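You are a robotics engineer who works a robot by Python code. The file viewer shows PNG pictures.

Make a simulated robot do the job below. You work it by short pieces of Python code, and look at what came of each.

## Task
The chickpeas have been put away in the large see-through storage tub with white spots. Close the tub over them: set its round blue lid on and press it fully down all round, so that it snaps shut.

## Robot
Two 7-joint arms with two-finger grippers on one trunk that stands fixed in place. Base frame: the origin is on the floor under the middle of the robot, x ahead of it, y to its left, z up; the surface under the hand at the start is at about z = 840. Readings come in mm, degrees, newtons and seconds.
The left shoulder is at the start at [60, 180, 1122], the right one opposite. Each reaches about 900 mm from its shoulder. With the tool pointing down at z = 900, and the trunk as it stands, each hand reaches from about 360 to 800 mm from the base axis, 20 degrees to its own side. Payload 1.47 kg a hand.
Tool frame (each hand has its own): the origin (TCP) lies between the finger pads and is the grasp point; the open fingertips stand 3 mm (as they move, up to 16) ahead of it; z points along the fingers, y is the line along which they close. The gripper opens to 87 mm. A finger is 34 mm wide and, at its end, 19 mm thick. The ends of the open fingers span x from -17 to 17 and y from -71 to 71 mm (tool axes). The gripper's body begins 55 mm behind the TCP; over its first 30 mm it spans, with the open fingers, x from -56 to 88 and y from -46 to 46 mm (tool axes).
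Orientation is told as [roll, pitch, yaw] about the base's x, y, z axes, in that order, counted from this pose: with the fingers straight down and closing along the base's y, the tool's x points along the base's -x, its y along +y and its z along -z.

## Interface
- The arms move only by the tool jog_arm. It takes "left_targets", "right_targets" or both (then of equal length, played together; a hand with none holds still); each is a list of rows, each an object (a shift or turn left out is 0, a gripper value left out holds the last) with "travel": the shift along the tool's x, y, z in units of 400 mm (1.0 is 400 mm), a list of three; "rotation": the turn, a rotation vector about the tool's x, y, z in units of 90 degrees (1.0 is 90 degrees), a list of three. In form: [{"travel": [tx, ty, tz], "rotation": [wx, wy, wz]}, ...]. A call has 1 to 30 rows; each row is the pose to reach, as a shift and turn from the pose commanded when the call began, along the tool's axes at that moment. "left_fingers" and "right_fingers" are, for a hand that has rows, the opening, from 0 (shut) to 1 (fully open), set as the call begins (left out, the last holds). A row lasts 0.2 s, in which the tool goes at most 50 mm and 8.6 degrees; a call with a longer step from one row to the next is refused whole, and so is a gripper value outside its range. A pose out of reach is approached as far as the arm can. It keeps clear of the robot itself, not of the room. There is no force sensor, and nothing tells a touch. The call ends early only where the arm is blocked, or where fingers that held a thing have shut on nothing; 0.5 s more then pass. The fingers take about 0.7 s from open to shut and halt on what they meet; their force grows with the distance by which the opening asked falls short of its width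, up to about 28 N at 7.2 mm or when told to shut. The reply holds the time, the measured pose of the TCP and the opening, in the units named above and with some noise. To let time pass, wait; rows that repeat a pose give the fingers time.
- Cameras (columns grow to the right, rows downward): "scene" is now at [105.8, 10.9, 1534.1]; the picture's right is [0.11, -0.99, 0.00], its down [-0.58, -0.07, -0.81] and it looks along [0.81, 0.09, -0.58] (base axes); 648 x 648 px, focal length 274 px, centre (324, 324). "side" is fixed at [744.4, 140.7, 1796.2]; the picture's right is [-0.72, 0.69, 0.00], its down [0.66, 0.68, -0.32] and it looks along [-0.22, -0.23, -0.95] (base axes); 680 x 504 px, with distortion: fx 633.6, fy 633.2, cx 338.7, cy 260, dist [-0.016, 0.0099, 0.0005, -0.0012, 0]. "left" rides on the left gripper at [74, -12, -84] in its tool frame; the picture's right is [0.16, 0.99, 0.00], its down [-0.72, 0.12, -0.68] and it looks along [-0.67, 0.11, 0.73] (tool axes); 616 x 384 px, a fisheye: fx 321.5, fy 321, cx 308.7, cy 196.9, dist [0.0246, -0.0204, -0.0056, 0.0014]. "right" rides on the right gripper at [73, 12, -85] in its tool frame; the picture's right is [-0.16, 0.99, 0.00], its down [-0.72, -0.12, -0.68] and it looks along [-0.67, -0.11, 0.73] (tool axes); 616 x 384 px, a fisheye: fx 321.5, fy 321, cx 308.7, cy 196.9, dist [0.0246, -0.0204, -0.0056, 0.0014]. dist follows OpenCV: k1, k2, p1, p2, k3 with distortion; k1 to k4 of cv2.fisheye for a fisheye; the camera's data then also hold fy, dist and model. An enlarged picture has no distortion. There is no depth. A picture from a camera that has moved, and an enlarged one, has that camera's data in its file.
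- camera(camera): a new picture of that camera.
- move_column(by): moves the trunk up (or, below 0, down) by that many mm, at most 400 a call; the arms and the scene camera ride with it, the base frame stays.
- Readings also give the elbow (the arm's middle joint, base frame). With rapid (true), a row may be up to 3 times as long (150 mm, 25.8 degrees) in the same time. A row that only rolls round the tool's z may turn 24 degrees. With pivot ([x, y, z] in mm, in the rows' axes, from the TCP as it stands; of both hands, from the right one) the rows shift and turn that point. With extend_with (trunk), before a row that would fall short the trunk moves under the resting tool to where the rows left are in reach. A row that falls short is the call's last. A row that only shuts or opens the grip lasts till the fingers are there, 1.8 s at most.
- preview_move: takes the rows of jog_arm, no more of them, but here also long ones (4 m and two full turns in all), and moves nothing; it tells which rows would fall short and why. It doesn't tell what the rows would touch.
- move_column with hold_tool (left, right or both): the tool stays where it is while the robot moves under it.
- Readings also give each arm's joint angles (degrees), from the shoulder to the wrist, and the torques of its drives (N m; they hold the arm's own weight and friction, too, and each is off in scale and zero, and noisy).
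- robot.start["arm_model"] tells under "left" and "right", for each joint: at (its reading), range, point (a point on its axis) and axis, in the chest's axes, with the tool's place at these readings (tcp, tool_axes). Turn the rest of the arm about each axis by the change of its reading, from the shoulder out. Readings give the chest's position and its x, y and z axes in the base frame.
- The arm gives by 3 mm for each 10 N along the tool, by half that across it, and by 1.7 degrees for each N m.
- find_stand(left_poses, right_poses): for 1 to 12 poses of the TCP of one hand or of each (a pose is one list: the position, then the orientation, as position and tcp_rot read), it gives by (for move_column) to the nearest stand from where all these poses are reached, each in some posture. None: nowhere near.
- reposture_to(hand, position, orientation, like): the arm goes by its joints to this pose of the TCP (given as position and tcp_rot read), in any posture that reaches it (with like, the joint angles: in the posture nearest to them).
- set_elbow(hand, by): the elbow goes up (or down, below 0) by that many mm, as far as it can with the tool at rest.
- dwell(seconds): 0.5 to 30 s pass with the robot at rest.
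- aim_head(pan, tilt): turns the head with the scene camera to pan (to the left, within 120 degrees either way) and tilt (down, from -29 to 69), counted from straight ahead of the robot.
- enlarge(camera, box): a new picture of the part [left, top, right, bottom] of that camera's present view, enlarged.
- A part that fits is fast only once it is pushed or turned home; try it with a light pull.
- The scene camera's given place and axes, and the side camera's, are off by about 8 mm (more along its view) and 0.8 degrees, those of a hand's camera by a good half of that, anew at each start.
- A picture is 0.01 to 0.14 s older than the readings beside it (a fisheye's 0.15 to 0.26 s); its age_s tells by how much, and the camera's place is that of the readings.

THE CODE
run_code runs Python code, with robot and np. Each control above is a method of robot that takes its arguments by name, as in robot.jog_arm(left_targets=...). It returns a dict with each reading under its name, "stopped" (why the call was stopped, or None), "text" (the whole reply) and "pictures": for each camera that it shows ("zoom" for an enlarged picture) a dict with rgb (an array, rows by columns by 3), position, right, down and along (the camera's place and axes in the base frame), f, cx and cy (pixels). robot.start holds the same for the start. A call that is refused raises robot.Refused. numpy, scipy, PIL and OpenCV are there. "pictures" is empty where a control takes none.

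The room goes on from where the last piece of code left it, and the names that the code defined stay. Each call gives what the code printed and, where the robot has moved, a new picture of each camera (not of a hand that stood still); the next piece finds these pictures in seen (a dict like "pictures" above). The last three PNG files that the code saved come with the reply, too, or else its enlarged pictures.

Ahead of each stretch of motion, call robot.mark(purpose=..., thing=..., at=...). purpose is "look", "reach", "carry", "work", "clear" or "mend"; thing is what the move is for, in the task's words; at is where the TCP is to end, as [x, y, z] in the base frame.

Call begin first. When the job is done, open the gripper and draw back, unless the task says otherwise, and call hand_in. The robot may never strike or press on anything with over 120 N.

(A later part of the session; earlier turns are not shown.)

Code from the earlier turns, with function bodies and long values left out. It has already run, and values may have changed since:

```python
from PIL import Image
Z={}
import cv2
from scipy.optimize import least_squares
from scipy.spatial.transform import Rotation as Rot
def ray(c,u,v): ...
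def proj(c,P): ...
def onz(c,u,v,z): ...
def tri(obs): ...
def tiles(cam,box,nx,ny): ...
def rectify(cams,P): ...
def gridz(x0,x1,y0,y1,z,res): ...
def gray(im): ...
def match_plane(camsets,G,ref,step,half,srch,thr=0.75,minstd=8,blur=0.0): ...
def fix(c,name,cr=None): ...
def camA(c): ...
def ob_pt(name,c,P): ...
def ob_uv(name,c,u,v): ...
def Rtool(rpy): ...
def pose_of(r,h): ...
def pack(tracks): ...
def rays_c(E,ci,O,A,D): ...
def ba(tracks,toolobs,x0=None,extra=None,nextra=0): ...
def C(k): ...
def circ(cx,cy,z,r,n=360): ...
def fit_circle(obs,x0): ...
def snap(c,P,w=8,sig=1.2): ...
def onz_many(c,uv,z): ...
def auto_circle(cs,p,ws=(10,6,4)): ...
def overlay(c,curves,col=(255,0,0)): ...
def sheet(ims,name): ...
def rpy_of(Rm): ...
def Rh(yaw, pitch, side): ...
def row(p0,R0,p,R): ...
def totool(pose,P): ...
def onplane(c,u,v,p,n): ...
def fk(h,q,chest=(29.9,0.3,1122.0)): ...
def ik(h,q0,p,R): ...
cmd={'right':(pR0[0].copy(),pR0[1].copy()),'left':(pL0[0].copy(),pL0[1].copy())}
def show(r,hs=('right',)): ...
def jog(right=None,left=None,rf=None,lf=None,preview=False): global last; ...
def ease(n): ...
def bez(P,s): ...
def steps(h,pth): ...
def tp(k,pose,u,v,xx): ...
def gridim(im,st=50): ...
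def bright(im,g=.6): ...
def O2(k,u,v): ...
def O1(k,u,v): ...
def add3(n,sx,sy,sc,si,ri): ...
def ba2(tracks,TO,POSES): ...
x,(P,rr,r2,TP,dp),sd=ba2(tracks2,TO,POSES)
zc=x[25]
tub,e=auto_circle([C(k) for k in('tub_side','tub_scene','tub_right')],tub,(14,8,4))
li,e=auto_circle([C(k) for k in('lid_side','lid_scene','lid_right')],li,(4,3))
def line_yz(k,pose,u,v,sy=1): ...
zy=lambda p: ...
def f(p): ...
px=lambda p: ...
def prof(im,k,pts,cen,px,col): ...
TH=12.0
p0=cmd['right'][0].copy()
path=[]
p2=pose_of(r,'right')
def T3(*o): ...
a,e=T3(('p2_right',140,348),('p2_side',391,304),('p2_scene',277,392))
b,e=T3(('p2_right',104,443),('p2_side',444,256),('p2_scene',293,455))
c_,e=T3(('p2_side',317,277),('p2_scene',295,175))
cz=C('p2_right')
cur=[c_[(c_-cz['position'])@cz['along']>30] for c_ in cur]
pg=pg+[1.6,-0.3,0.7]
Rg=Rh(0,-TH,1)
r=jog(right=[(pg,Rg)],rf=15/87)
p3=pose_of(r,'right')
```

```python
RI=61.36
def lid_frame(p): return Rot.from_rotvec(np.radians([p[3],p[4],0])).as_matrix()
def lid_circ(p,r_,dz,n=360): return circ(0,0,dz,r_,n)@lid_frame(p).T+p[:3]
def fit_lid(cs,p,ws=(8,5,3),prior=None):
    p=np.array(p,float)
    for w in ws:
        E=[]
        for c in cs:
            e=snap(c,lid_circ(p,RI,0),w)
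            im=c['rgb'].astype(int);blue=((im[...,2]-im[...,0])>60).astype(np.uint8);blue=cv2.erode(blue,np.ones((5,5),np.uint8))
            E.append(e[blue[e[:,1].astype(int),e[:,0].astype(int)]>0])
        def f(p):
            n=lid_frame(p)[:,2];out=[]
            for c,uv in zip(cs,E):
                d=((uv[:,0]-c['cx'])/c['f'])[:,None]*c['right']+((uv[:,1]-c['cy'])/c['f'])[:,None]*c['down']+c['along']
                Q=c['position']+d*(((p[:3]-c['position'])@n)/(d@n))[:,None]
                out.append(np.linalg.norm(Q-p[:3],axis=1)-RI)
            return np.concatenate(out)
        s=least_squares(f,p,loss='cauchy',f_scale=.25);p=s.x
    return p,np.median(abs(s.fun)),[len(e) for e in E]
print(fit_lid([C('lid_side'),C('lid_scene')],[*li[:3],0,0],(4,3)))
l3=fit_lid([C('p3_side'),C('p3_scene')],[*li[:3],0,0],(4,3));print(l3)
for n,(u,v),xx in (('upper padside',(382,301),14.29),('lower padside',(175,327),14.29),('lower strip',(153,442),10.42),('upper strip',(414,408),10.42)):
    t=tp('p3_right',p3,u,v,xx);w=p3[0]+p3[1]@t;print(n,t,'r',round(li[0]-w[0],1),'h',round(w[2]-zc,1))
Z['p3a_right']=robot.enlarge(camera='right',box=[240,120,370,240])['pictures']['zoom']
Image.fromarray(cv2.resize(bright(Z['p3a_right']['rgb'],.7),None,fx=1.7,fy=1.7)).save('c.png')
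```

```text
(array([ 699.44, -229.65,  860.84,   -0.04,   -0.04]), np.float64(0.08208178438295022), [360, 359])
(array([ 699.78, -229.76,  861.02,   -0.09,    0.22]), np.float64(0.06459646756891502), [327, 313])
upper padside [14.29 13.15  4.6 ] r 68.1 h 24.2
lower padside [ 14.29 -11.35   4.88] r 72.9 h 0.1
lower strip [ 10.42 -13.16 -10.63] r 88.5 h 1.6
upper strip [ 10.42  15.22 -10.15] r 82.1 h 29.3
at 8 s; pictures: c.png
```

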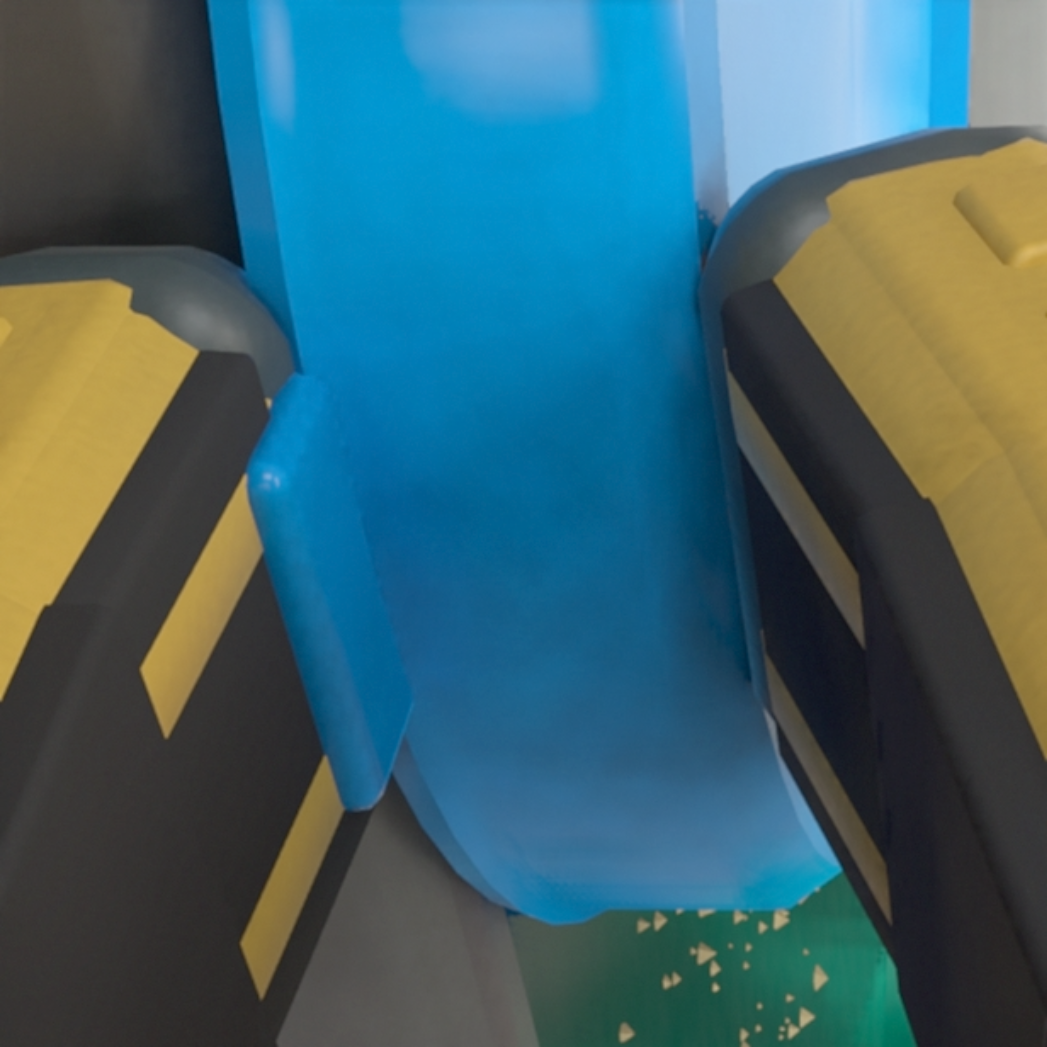

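```python
robot.mark(purpose='carry',thing='round blue lid',at=[637,122,985])
path=[(pg+[0,0,dz],Rg) for dz in (0,0,0,2,6,9)]
r=jog(right=path,rf=12.0/87);show(r)
p4=pose_of(r,'right')
Z['p4_right']=robot.enlarge(camera='right',box=[210,70,410,240])['pictures']['zoom']
Z['p4_side']=robot.enlarge(camera='side',box=[135,210,275,320])['pictures']['zoom']
Z['p4_scene']=robot.enlarge(camera='scene',box=[395,375,465,445])['pictures']['zoom']
for g in ([699.8,-229.7,870,0,0],[700.5,-229.7,865.5,0,3.8]):
    print(fit_lid([C('p4_side'),C('p4_scene')],g,(6,4,3)))
```

```text
t 10.0 stopped None chest [29.7, 0.6, 1122.6]
right [623.4, -230.2, 861.5] [77.7, 0.0, -90.2] w 15.5 q [23.5, 61.3, 6.1, 115.3, -15.4, -73.6, 65.2] tau [-7.76, -28.83, 5.22, -2.07, -0.85, -0.84, 0.06]
(array([ 700.21, -229.99,  868.7 ,   -0.11,    0.09]), np.float64(0.07633191161412256), [327, 311])
(array([ 699.76, -230.57,  865.91,    0.9 ,    2.54]), np.float64(0.17990533582817392), [234, 199])
at 10 s; pictures: scene, right, side, 078_zoom.png, 079_zoom.png, 080_zoom.png
```

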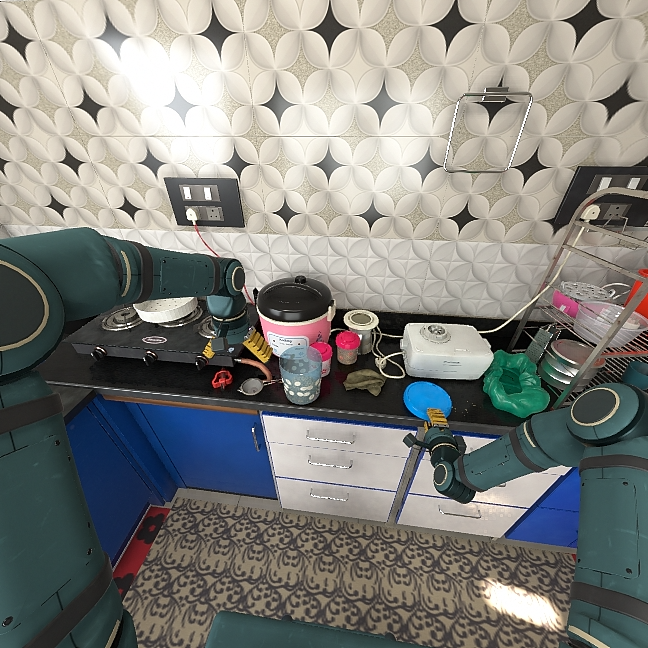

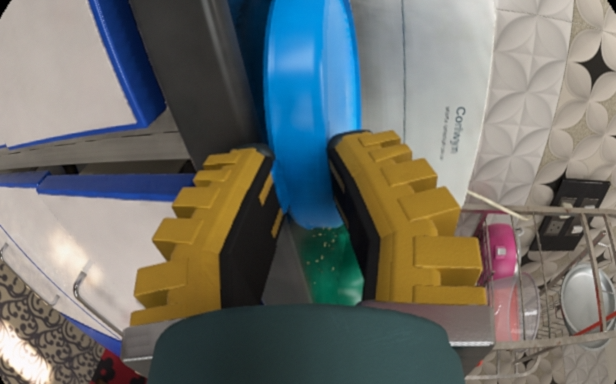

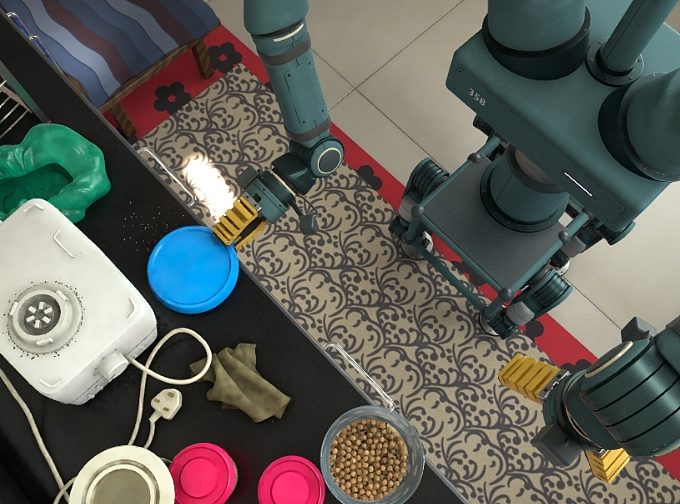

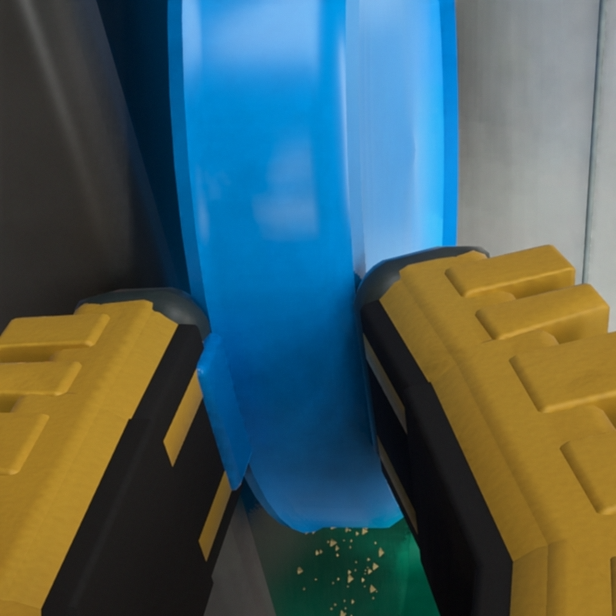

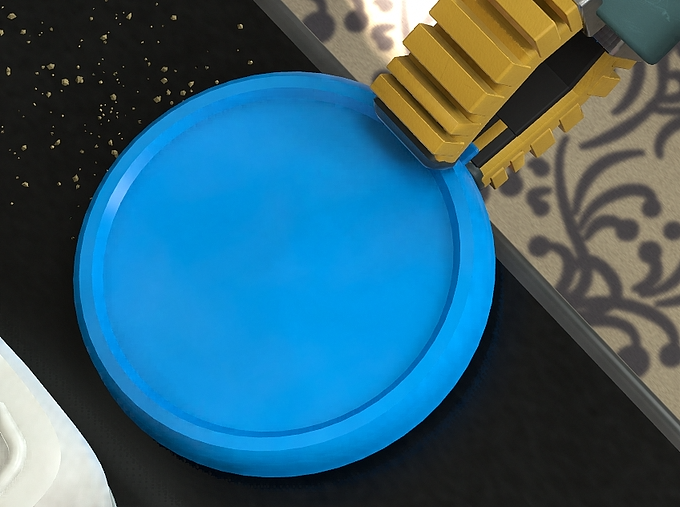

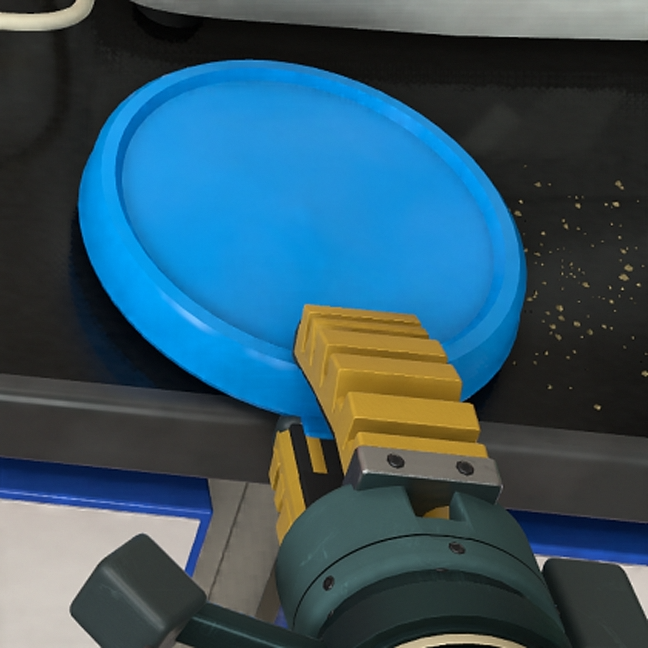

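```python
l4=np.array([700.21,-229.99,868.7])
lid_t=cmd['right'][1].T@(l4-cmd['right'][0]);print(lid_t)
PSI=35.
back=-np.array([np.cos(np.radians(PSI)),np.sin(np.radians(PSI)),0])
hov=np.array([tub[0],tub[1],tub[2]+20+19])+3*back
path=[]
for s in ease(24):
    k=np.clip((s-.15)/.8,0,1);k=k*k*(3-2*k)
    R=Rh(PSI*k,-TH,1)
    c=bez([l4,[697,-230,1025],[697,-120,1042],[698,110,1042],hov],s)
    path.append((c-R@lid_t,R))
print(steps('right',path),path[-1][0]);pv=jog(right=path,preview=True);print(pv)
if 'every row is in reach' in pv:
    robot.mark(purpose='carry',thing='round blue lid',at=[float(v) for v in path[-1][0]-[0,0,27]])
    r=jog(right=path);show(r)
    p5=pose_of(r,'right')
    def look(tag):
        Z[tag+'_right']=robot.enlarge(camera='right',box=[170,10,410,250])['pictures']['zoom']
        Z[tag+'_side']=robot.enlarge(camera='side',box=[295,384,455,504])['pictures']['zoom']
        Z[tag+'_scene']=robot.enlarge(camera='scene',box=[262,328,342,408])['pictures']['zoom']
    look('p5')
    l5=fit_lid([C('p5_side'),C('p5_scene')],[*hov,0,0],(8,5,3));print(hov,l5)
```

```text
[ 0.41 22.14 72.9 ]
(np.float64(26.470064284636507), np.float64(3.5997674099874786)) [ 637.41  114.57 1014.13]
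every row is in reach
t 15.1 stopped None chest [30.4, -0.2, 1121.0]
right [636.9, 114.1, 1013.5] [77.8, -0.2, -55.2] w 15.5 q [-4.0, 56.2, 19.5, 109.3, -8.4, -48.1, 57.2] tau [-7.9, -27.8, 6.05, -4.35, -0.62, -0.76, -0.01]
[ 699.35  158.44 1020.63] (array([ 699.52,  157.68, 1020.76,   -0.4 ,    0.05]), np.float64(0.0692717298162151), [272, 283])
at 15 s; pictures: scene, right, side, 084_zoom.png, 085_zoom.png, 086_zoom.png
```

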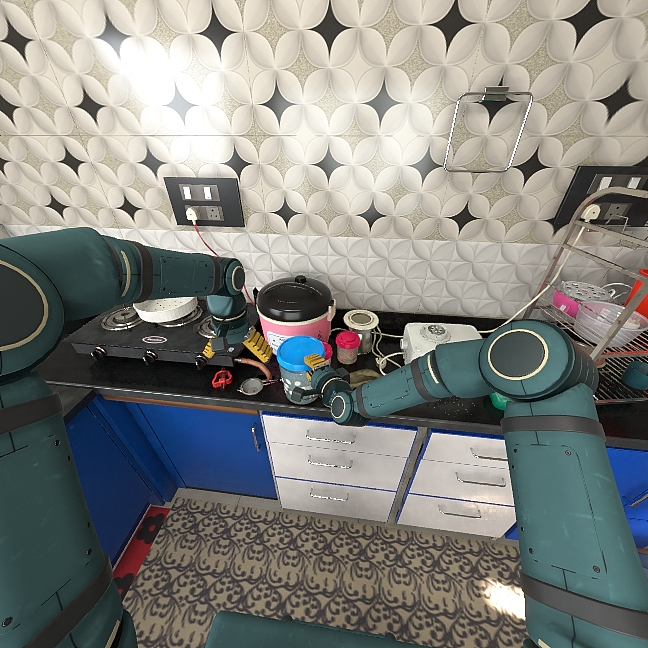

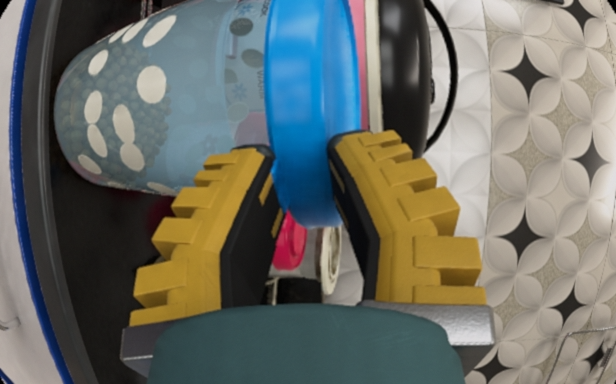

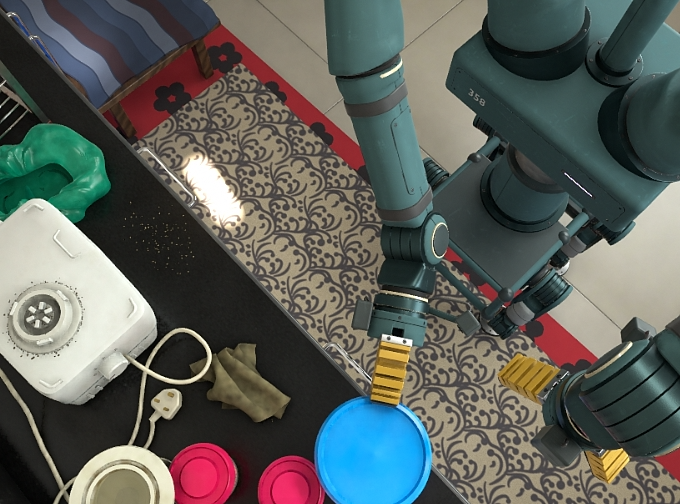

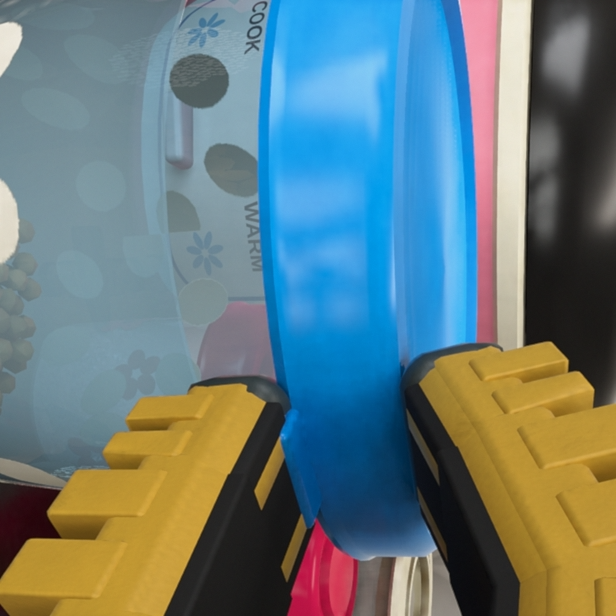

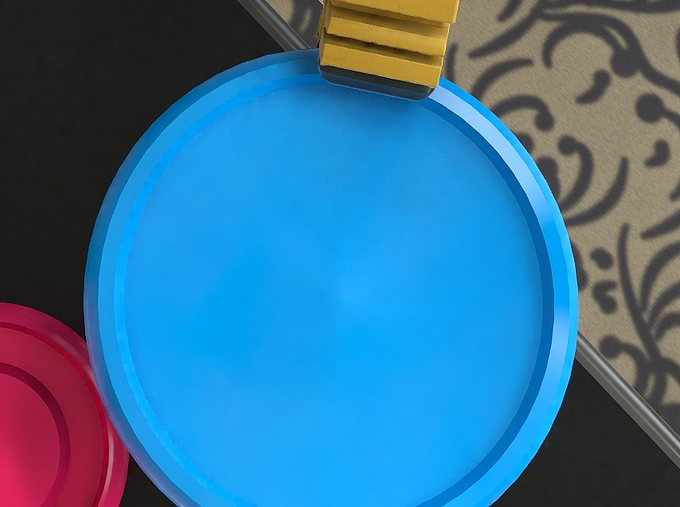

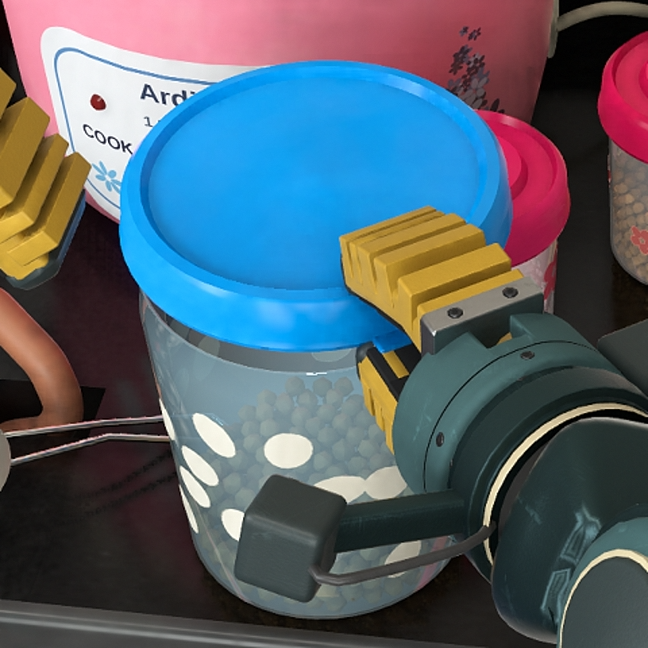

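```python
Z['p5_left']=robot.enlarge(camera='left',box=[90,85,290,275])['pictures']['zoom']
def vis(c,cur): return [c_[(c_-c['position'])@c['along']>30] for c_ in cur]
ims=[]
for k in ('p5_right','p5_scene','p5_left'):
    c=C(k);ims.append(overlay(c,vis(c,[circ(*tub,n=90),lid_circ(l5[0],70,-20,90)])))
sheet(ims,'a.png')
for n,(u,v),xx in (('lower padside',(265,401),14.29),('lower strip',(254,490),10.42),('lower padtip',(283,420),10.75),('ribOF',(137,398),16.24)):
    t=tp('p5_right',p5,u,v,xx);t[0]=0;w=p5[0]+p5[1]@t;print(n,t,'r',round((w-l5[0][:3])@back,1),'h',round(w[2]-l5[0][2]+20,1))
# tub rim centre from the top camera alone, at the fitted height
c=C('tub_side');e=snap(c,circ(*tub),6);Q=onz_many(c,e,tub[2])
s=least_squares(lambda p:np.linalg.norm(Q[:,:2]-p[:2],axis=1)-p[2],[702,160,64],loss='cauchy',f_scale=.3);print(s.x)
```

```text
lower padside [  0.   -11.08   5.95] r 72.8 h 0.6
lower strip [  0.   -12.04 -10.14] r 88.7 h 3.1
lower padtip [ 0.   -8.99  5.26] r 73.0 h 2.8
ribOF [  0.   -31.85   8.64] r 74.6 h -20.2
[701.67 160.25  63.9 ]
at 15 s; pictures: a.png
```

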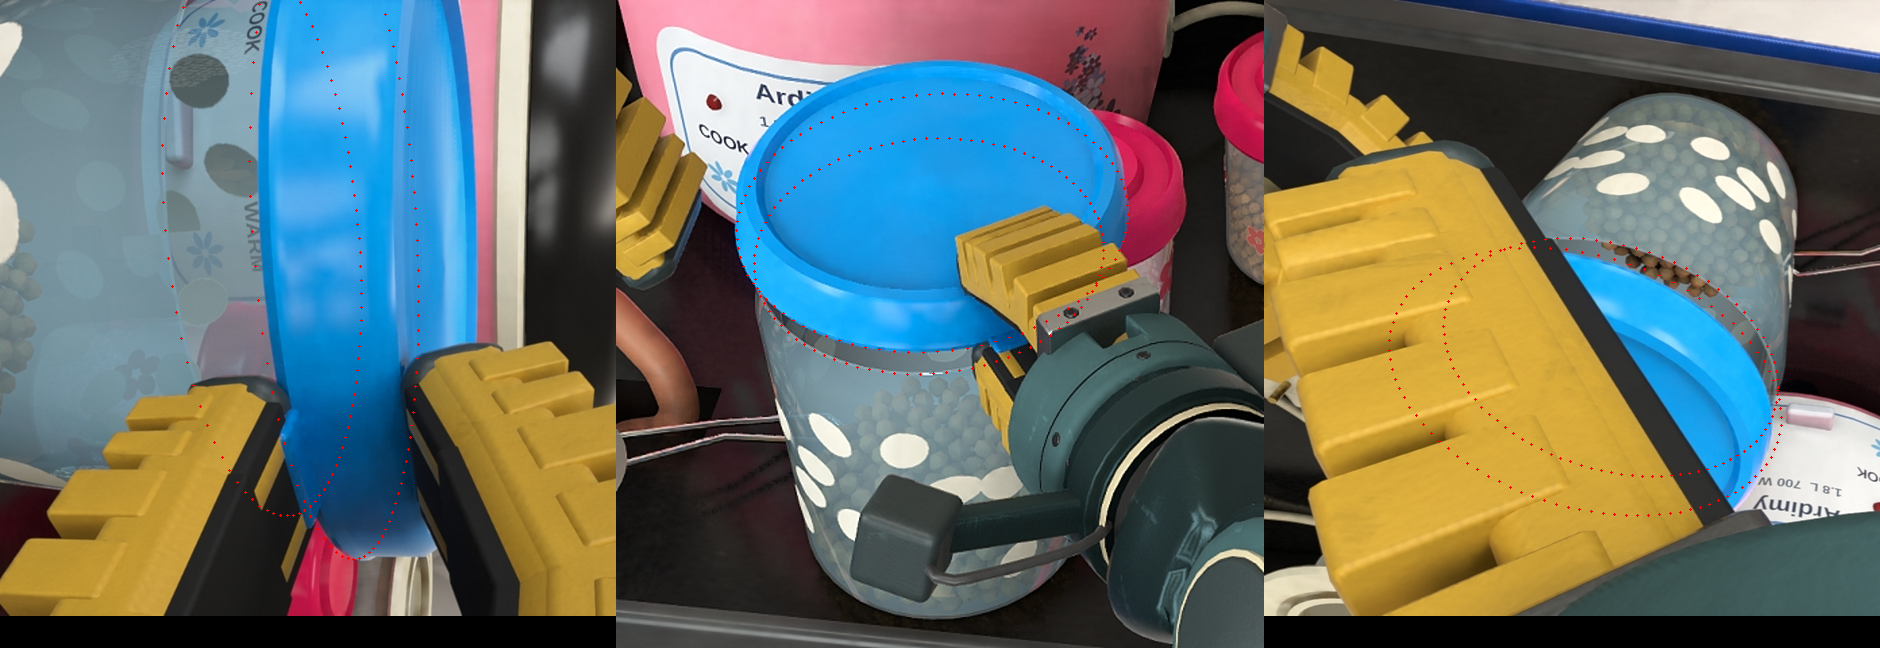

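```python
lid_t=cmd['right'][1].T@(l5[0][:3]-cmd['right'][0])
Rp=Rot.from_rotvec(np.radians([0.3,0,0])).as_matrix()@cmd['right'][1]
goal=np.array([701.75,160.2,994.6])+0.4*back
path=[]
for dz in (2,5.5,9.5,13.5,17,20,22.5,24.6,26.16):
    k=min(1,dz/15);k=k*k*(3-2*k)
    c=l5[0][:3]+(goal-l5[0][:3])*k;c[2]=l5[0][2]-dz
    path.append((c-Rp@lid_t,Rp))
robot.mark(purpose='carry',thing='round blue lid',at=[float(v) for v in path[-1][0]])
r=jog(right=path);show(r);print(path[-1][0])
p6=pose_of(r,'right');look('p6')
l6=fit_lid([C('p6_side'),C('p6_scene')],[*goal,0,0],(8,5,3));print(goal,l6)
```

```text
t 17.1 stopped None chest [30.4, -0.3, 1121.0]
right [640.3, 117.2, 988.6] [78.0, 0.4, -55.1] w 15.5 q [-3.2, 59.9, 19.3, 107.6, -10.4, -49.8, 57.5] tau [-7.62, -28.49, 6.53, -3.7, -0.79, -0.8, 0.07]
[639.31 116.89 987.74]
[701.42 159.97 994.6 ] (array([702.17, 160.41, 995.73,   0.05,   0.31]), np.float64(0.07191828720856819), [262, 310])
at 17 s; pictures: scene, right, side, 090_zoom.png, 091_zoom.png, 092_zoom.png
```

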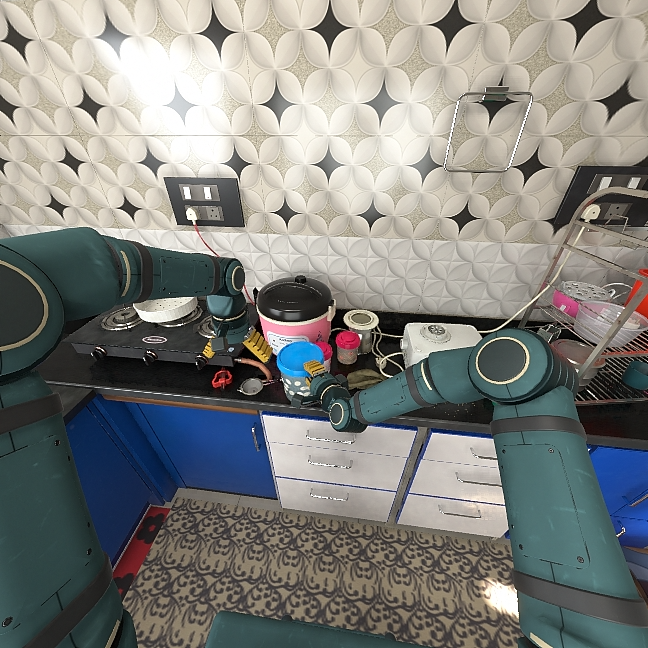

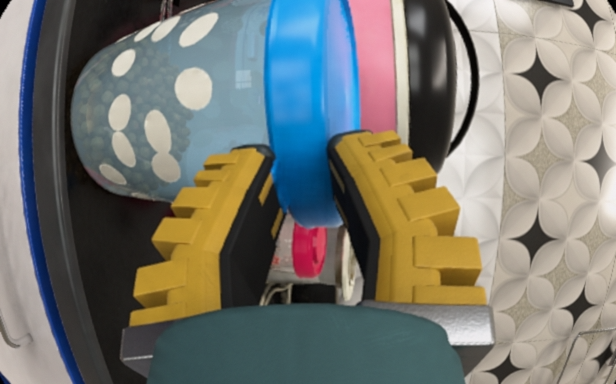

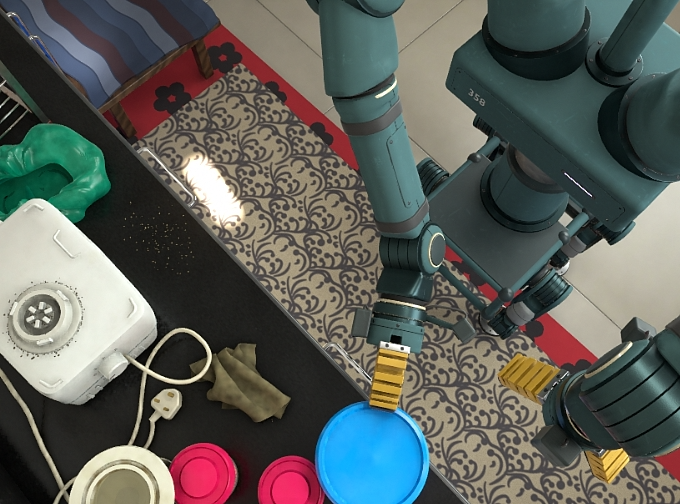

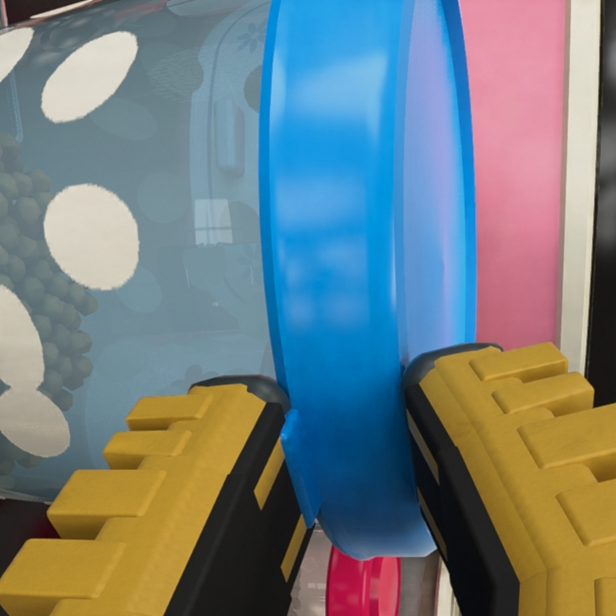

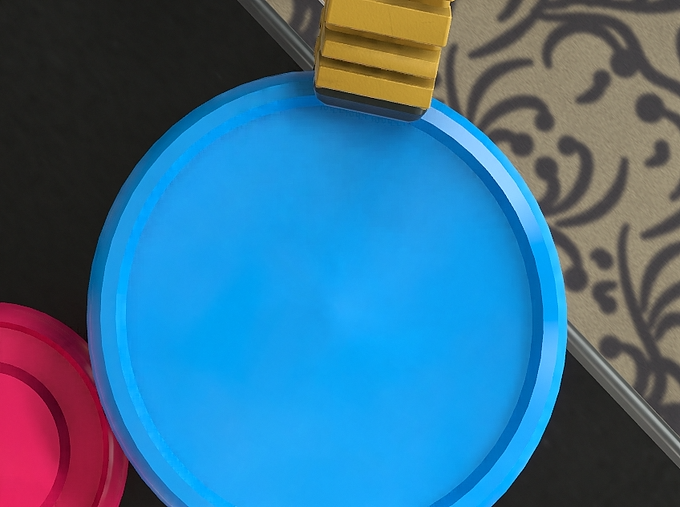

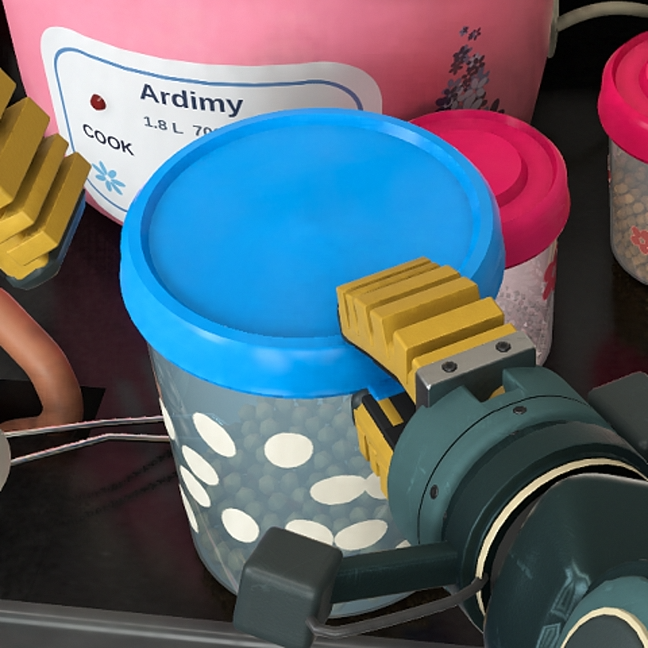

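```python
p0=cmd['right'][0].copy()
path=[(p0+0.5*back+[0,0,-dz],Rp) for dz in (1.7,3.5,5)]
robot.mark(purpose='carry',thing='round blue lid',at=[float(v) for v in path[-1][0]])
r=jog(right=path);show(r);print(path[-1][0])
p7=pose_of(r,'right');look('p7')
l7=fit_lid([C('p7_side'),C('p7_scene')],[701.8,160.2,991,0,0],(8,5,3));print(l7)
```

```text
t 18.2 stopped None chest [30.4, -0.3, 1121.0]
right [637.7, 117.5, 982.7] [77.9, 0.2, -55.2] w 15.2 q [-3.1, 60.6, 19.1, 107.7, -10.8, -50.6, 57.4] tau [-8.22, -27.82, 7.12, -3.56, -0.84, -0.61, 0.06]
[638.9  116.61 982.74]
(array([700.73, 159.7 , 992.08,   1.09,  -1.54]), np.float64(0.07135136274501264), [268, 311])
at 18 s; pictures: scene, right, side, 095_zoom.png, 096_zoom.png, 097_zoom.png
```

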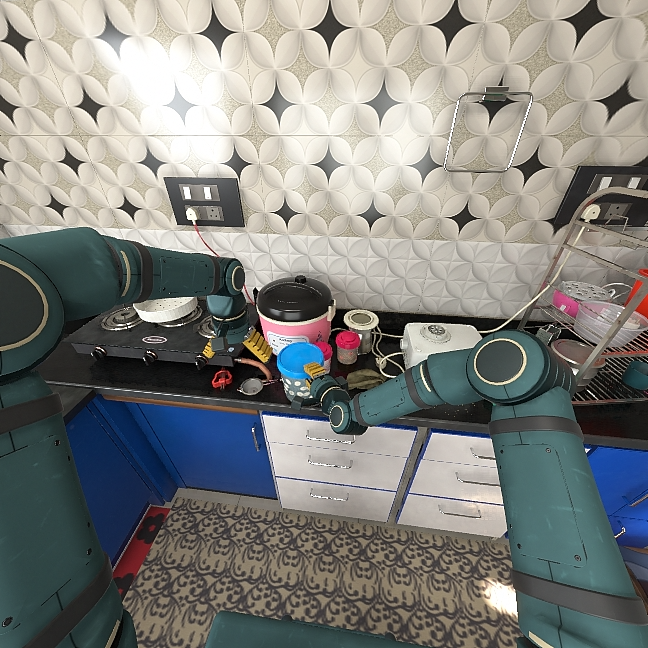

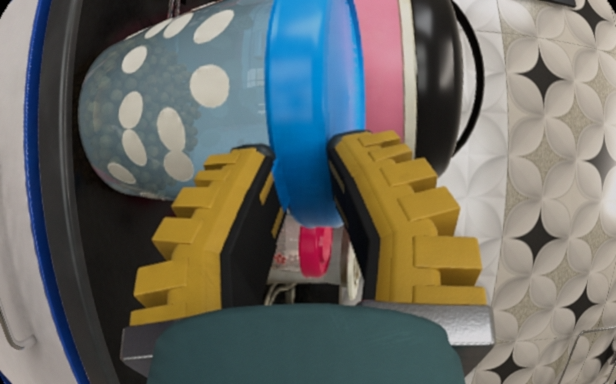

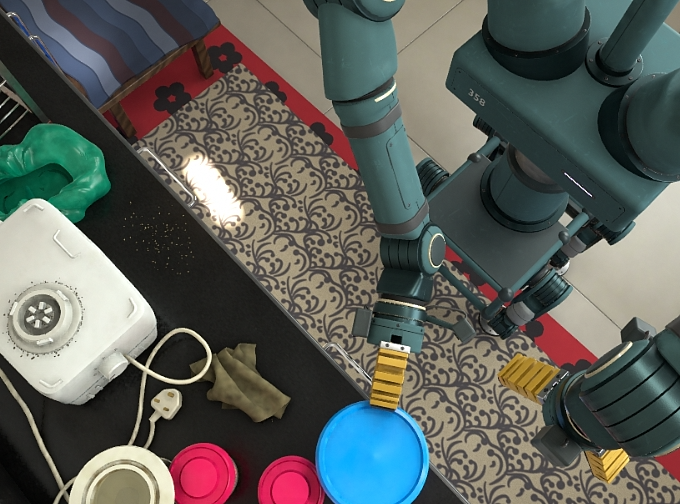

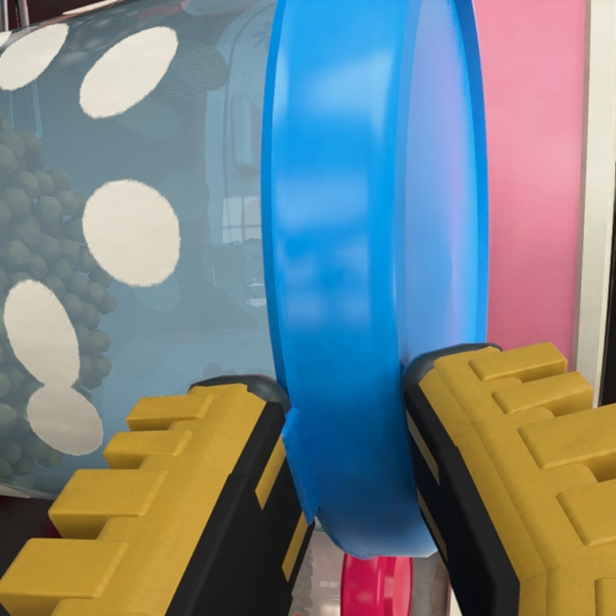

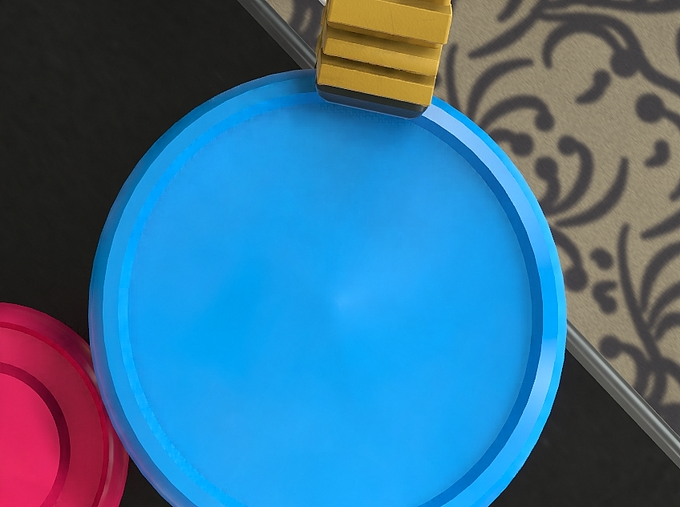

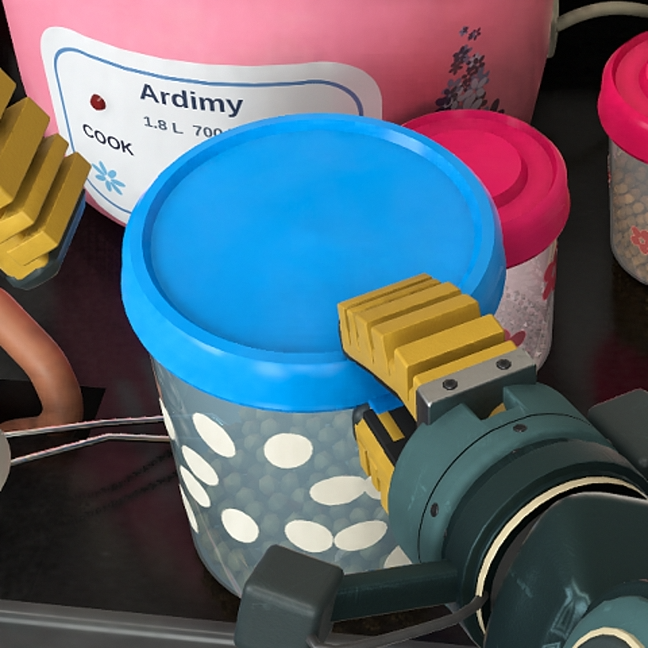

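```python
p0=cmd['right'][0].copy()
robot.mark(purpose='clear',thing='round blue lid',at=[float(v) for v in p0+95*back])
pr=[(p0,Rp)]*3+[(p0+95*s*back+[0,0,1.5*min(1,s*6)],Rp) for s in ease(7)]
pl0,RL=cmd['left'];RD=Rtool([0,0,0])
hl=np.array([701.6,160.1,1016.])
pl=[(pl0,RL)]*4+[(bez([pl0,[640,200,1118],[702,160,1085],hl],s),RD) for s in ease(12)]
pr+=[pr[-1]]*(len(pl)-len(pr))
print(steps('right',pr),steps('left',pl));pv=jog(right=pr,left=pl,preview=True);print(pv)
if 'every row is in reach' in pv:
    r=jog(right=pr,left=pl,rf=33/87,lf=0);show(r,('right','left'))
    def look2(tag):
        Z[tag+'_right']=robot.enlarge(camera='right',box=[230,0,440,170])['pictures']['zoom']
        Z[tag+'_left']=robot.enlarge(camera='left',box=[110,10,510,320])['pictures']['zoom']
        Z[tag+'_scene']=robot.enlarge(camera='scene',box=[262,328,342,408])['pictures']['zoom']
    look2('p8');r8=r
    l8=fit_lid([C('p8_left'),C('p8_scene')],[701.5,160,992.5,0,0],(8,5,3));print(l8)
```

```text
(np.float64(17.892128279883437), np.float64(0.0)) (np.float64(27.7406391563168), np.float64(0.0))
every row is in reach
t 23.1 stopped None chest [30.3, -0.3, 1121.4]
right [562.0, 62.0, 984.1] [77.9, 0.3, -55.2] w 34.1 q [1.5, 53.7, 18.0, 126.0, -13.9, -61.4, 57.7] tau [-6.99, -24.22, 5.89, -2.39, -0.81, -0.69, 0.04]
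left [702.4, 160.0, 1017.1] [0.0, 0.0, 0.0] w 0.1 q [-6.1, 55.6, -3.8, 58.0, -18.1, 68.9, 10.9] tau [-11.94, -23.59, 1.52, -9.29, -0.01, -0.01, 0.15]
(array([700.43, 159.66, 990.1 ,  -0.87,  -0.83]), np.float64(0.16472099642716387), [64, 230])
at 23 s; pictures: scene, right, left, side, 101_zoom.png, 102_zoom.png, 103_zoom.png
```

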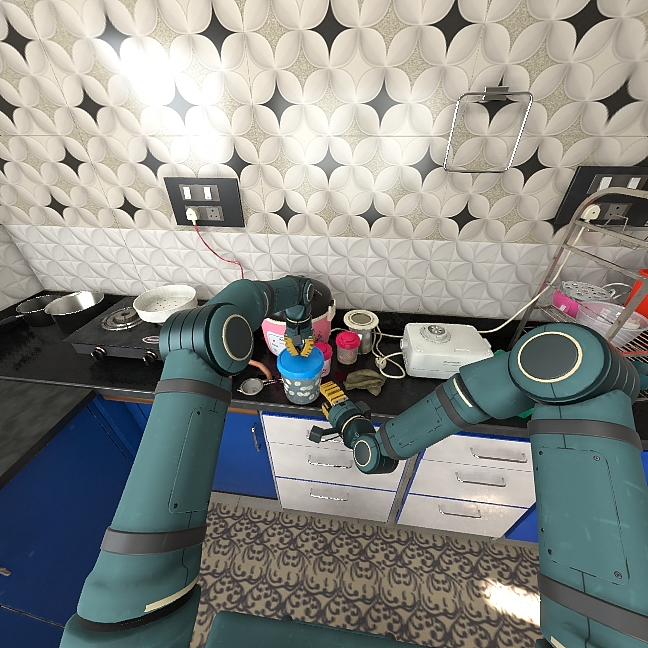

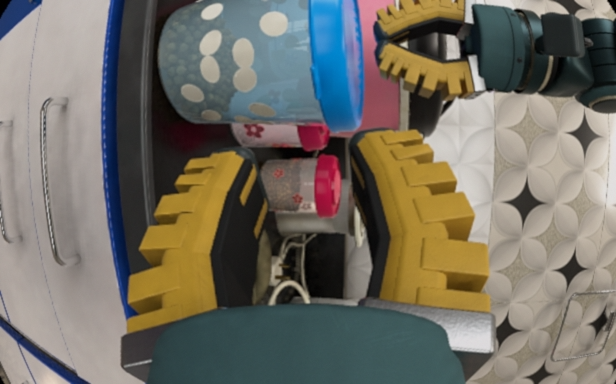

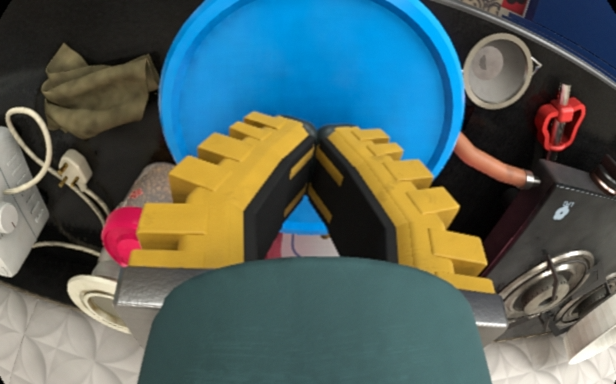

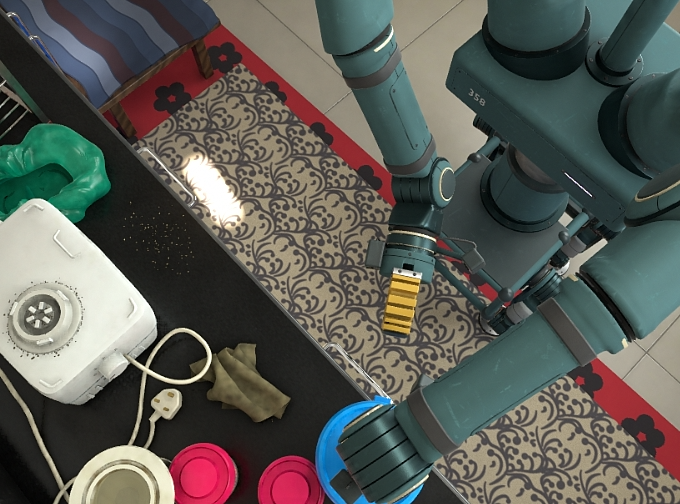

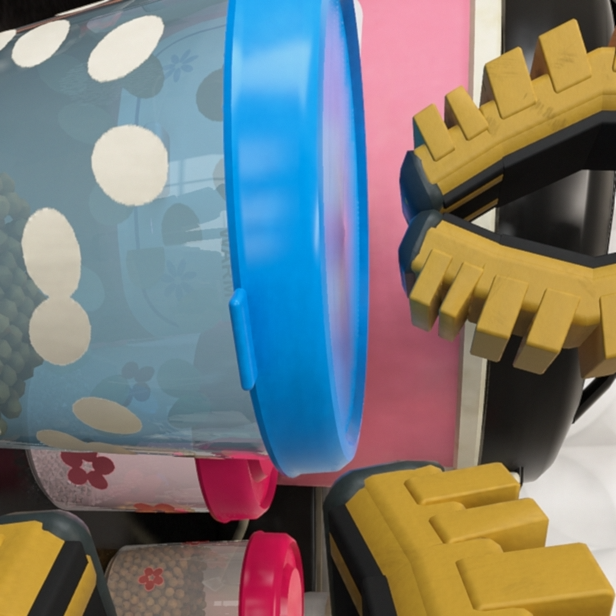

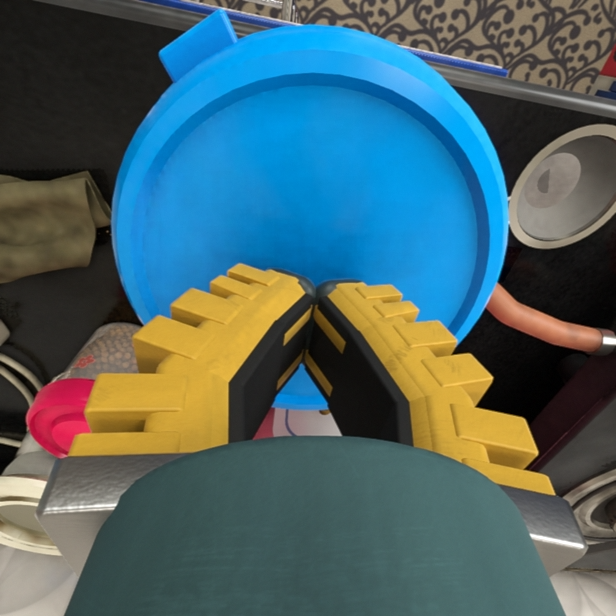

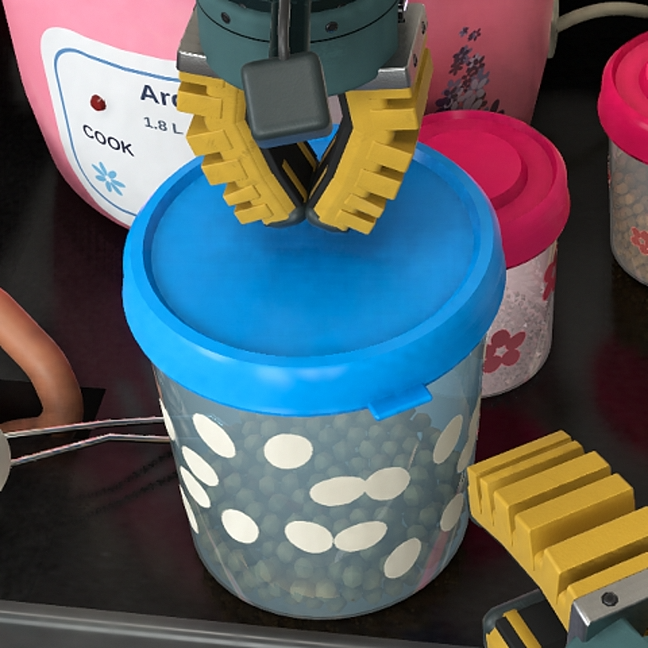

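```python
Z['p8_side']=robot.enlarge(camera='side',box=[295,384,455,504])['pictures']['zoom']
for ks in (('p8_scene',),('p8_scene','p8_side'),('p8_left',)):
    print(ks,fit_lid([C(k) for k in ks],[701.5,160,991,0,0],(6,4,3)))
l8=fit_lid([C('p8_scene'),C('p8_side')],[701.5,160,991,0,0],(6,4,3))
def ov(tag,l,name='a.png',ks=('right','scene','left')):
    ims=[]
    for k in ks:
        c=C(tag+'_'+k);ims.append(overlay(c,vis(c,[lid_circ(l,RI,0,90),lid_circ(l,70,-20,90)])))
    sheet(ims,name)
ov('p8',l8[0])
print('tip',T3(('p8_right',440,210),('p8_scene',306,208)))
for u,v in ((401,185),(400,260)):
    o,d=ray(C('p8_right'),u,v);t0=-((o[:2]-tub[:2])@d[:2])/(d[:2]@d[:2]);print(o+t0*d)
print('recess',fit_circle({'lid_side':[(174,250),(491,232),(335,104)],'lid_scene':[(154,262),(270,177),(420,220),(503,365)],'lid_right':[(131,345),(474,335),(295,498)]},[700,-230,856,59]))
```

```text
('p8_scene',) (array([702.44, 160.47, 987.6 ,  -0.3 ,  -0.36]), np.float64(0.09553160092264079), [269])
('p8_scene', 'p8_side') (array([701.39, 160.19, 988.51,  -0.31,  -0.17]), np.float64(0.07766121547116), [268, 151])
('p8_left',) (array([701.93, 158.8 , 996.22,   5.71,   0.72]), np.float64(0.07469263116860247), [121])
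tip (array([ 688.7 ,  157.92, 1013.07]), [np.float64(0.878862765204488), np.float64(0.8788627652045851)])
[ 698.8   168.28 1002.17]
[ 704.72  150.06 1001.98]
recess (array([ 699.36, -229.37,  858.31,   58.19]), array([-0.11,  0.21, -2.57, -0.11, -0.43,  1.87,  2.57, -0.47,  0.31,
       -0.37]))
at 23 s; pictures: a.png
```

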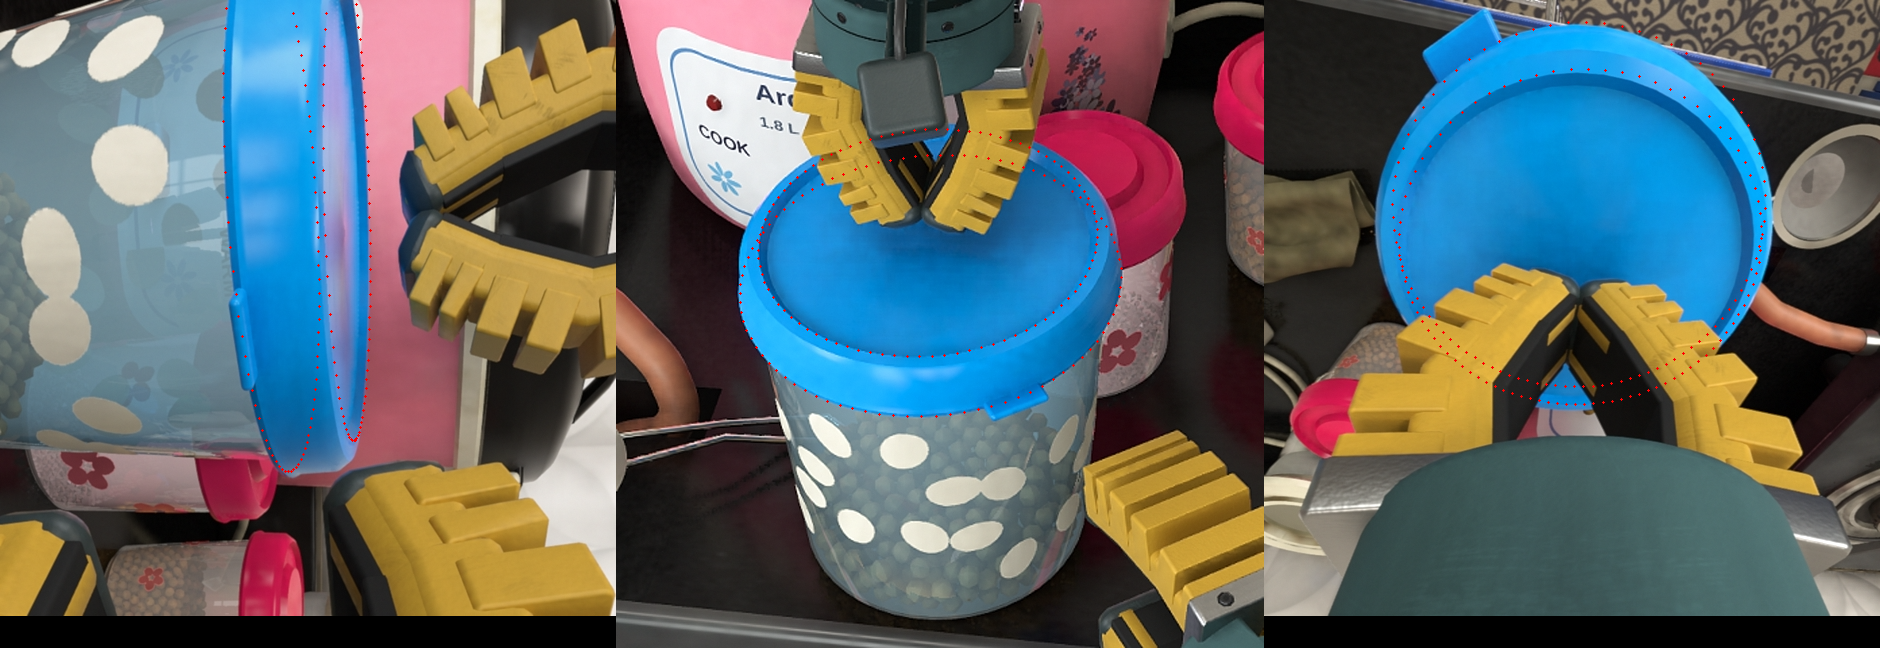

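```python
cxy=np.array([701.3,160.2])
robot.mark(purpose='work',thing='round blue lid',at=[701.3,160.2,996])
r=jog(left=[(np.r_[cxy,z],RD) for z in (1012,1007,1003,1000,997,994,991.5,989,987)]);show(r,('left',))
def look3(tag):
    Z[tag+'_side']=robot.enlarge(camera='side',box=[295,384,455,504])['pictures']['zoom']
    Z[tag+'_right']=robot.enlarge(camera='right',box=[230,0,440,170])['pictures']['zoom']
    Z[tag+'_scene']=robot.enlarge(camera='scene',box=[262,328,342,408])['pictures']['zoom']
    fs=[fit_lid([C(tag+'_scene'),C(tag+'_side')],[701.6,160.2,z,0,0],(5,4,3)) for z in (988.5,986.5,984.5,982.5)]
    b=max(fs,key=lambda f:f[2][0]/(f[1]+.05));print(b);return b
l9=look3('p9');r9=r
```

```text
t 25.1 stopped None chest [28.1, -1.6, 1122.6]
left [701.7, 158.1, 1001.5] [-0.1, -0.5, -0.1] w 0.1 q [-5.7, 56.5, -3.9, 59.0, -18.2, 66.4, 11.0] tau [-4.96, -9.77, -0.19, -0.54, -0.25, -0.31, 0.14]
(array([701.27, 160.15, 987.84,  -0.28,  -0.52]), np.float64(0.06922992478869361), [262, 171])
at 25 s; pictures: scene, left, side, 107_zoom.png, 108_zoom.png, 109_zoom.png
```

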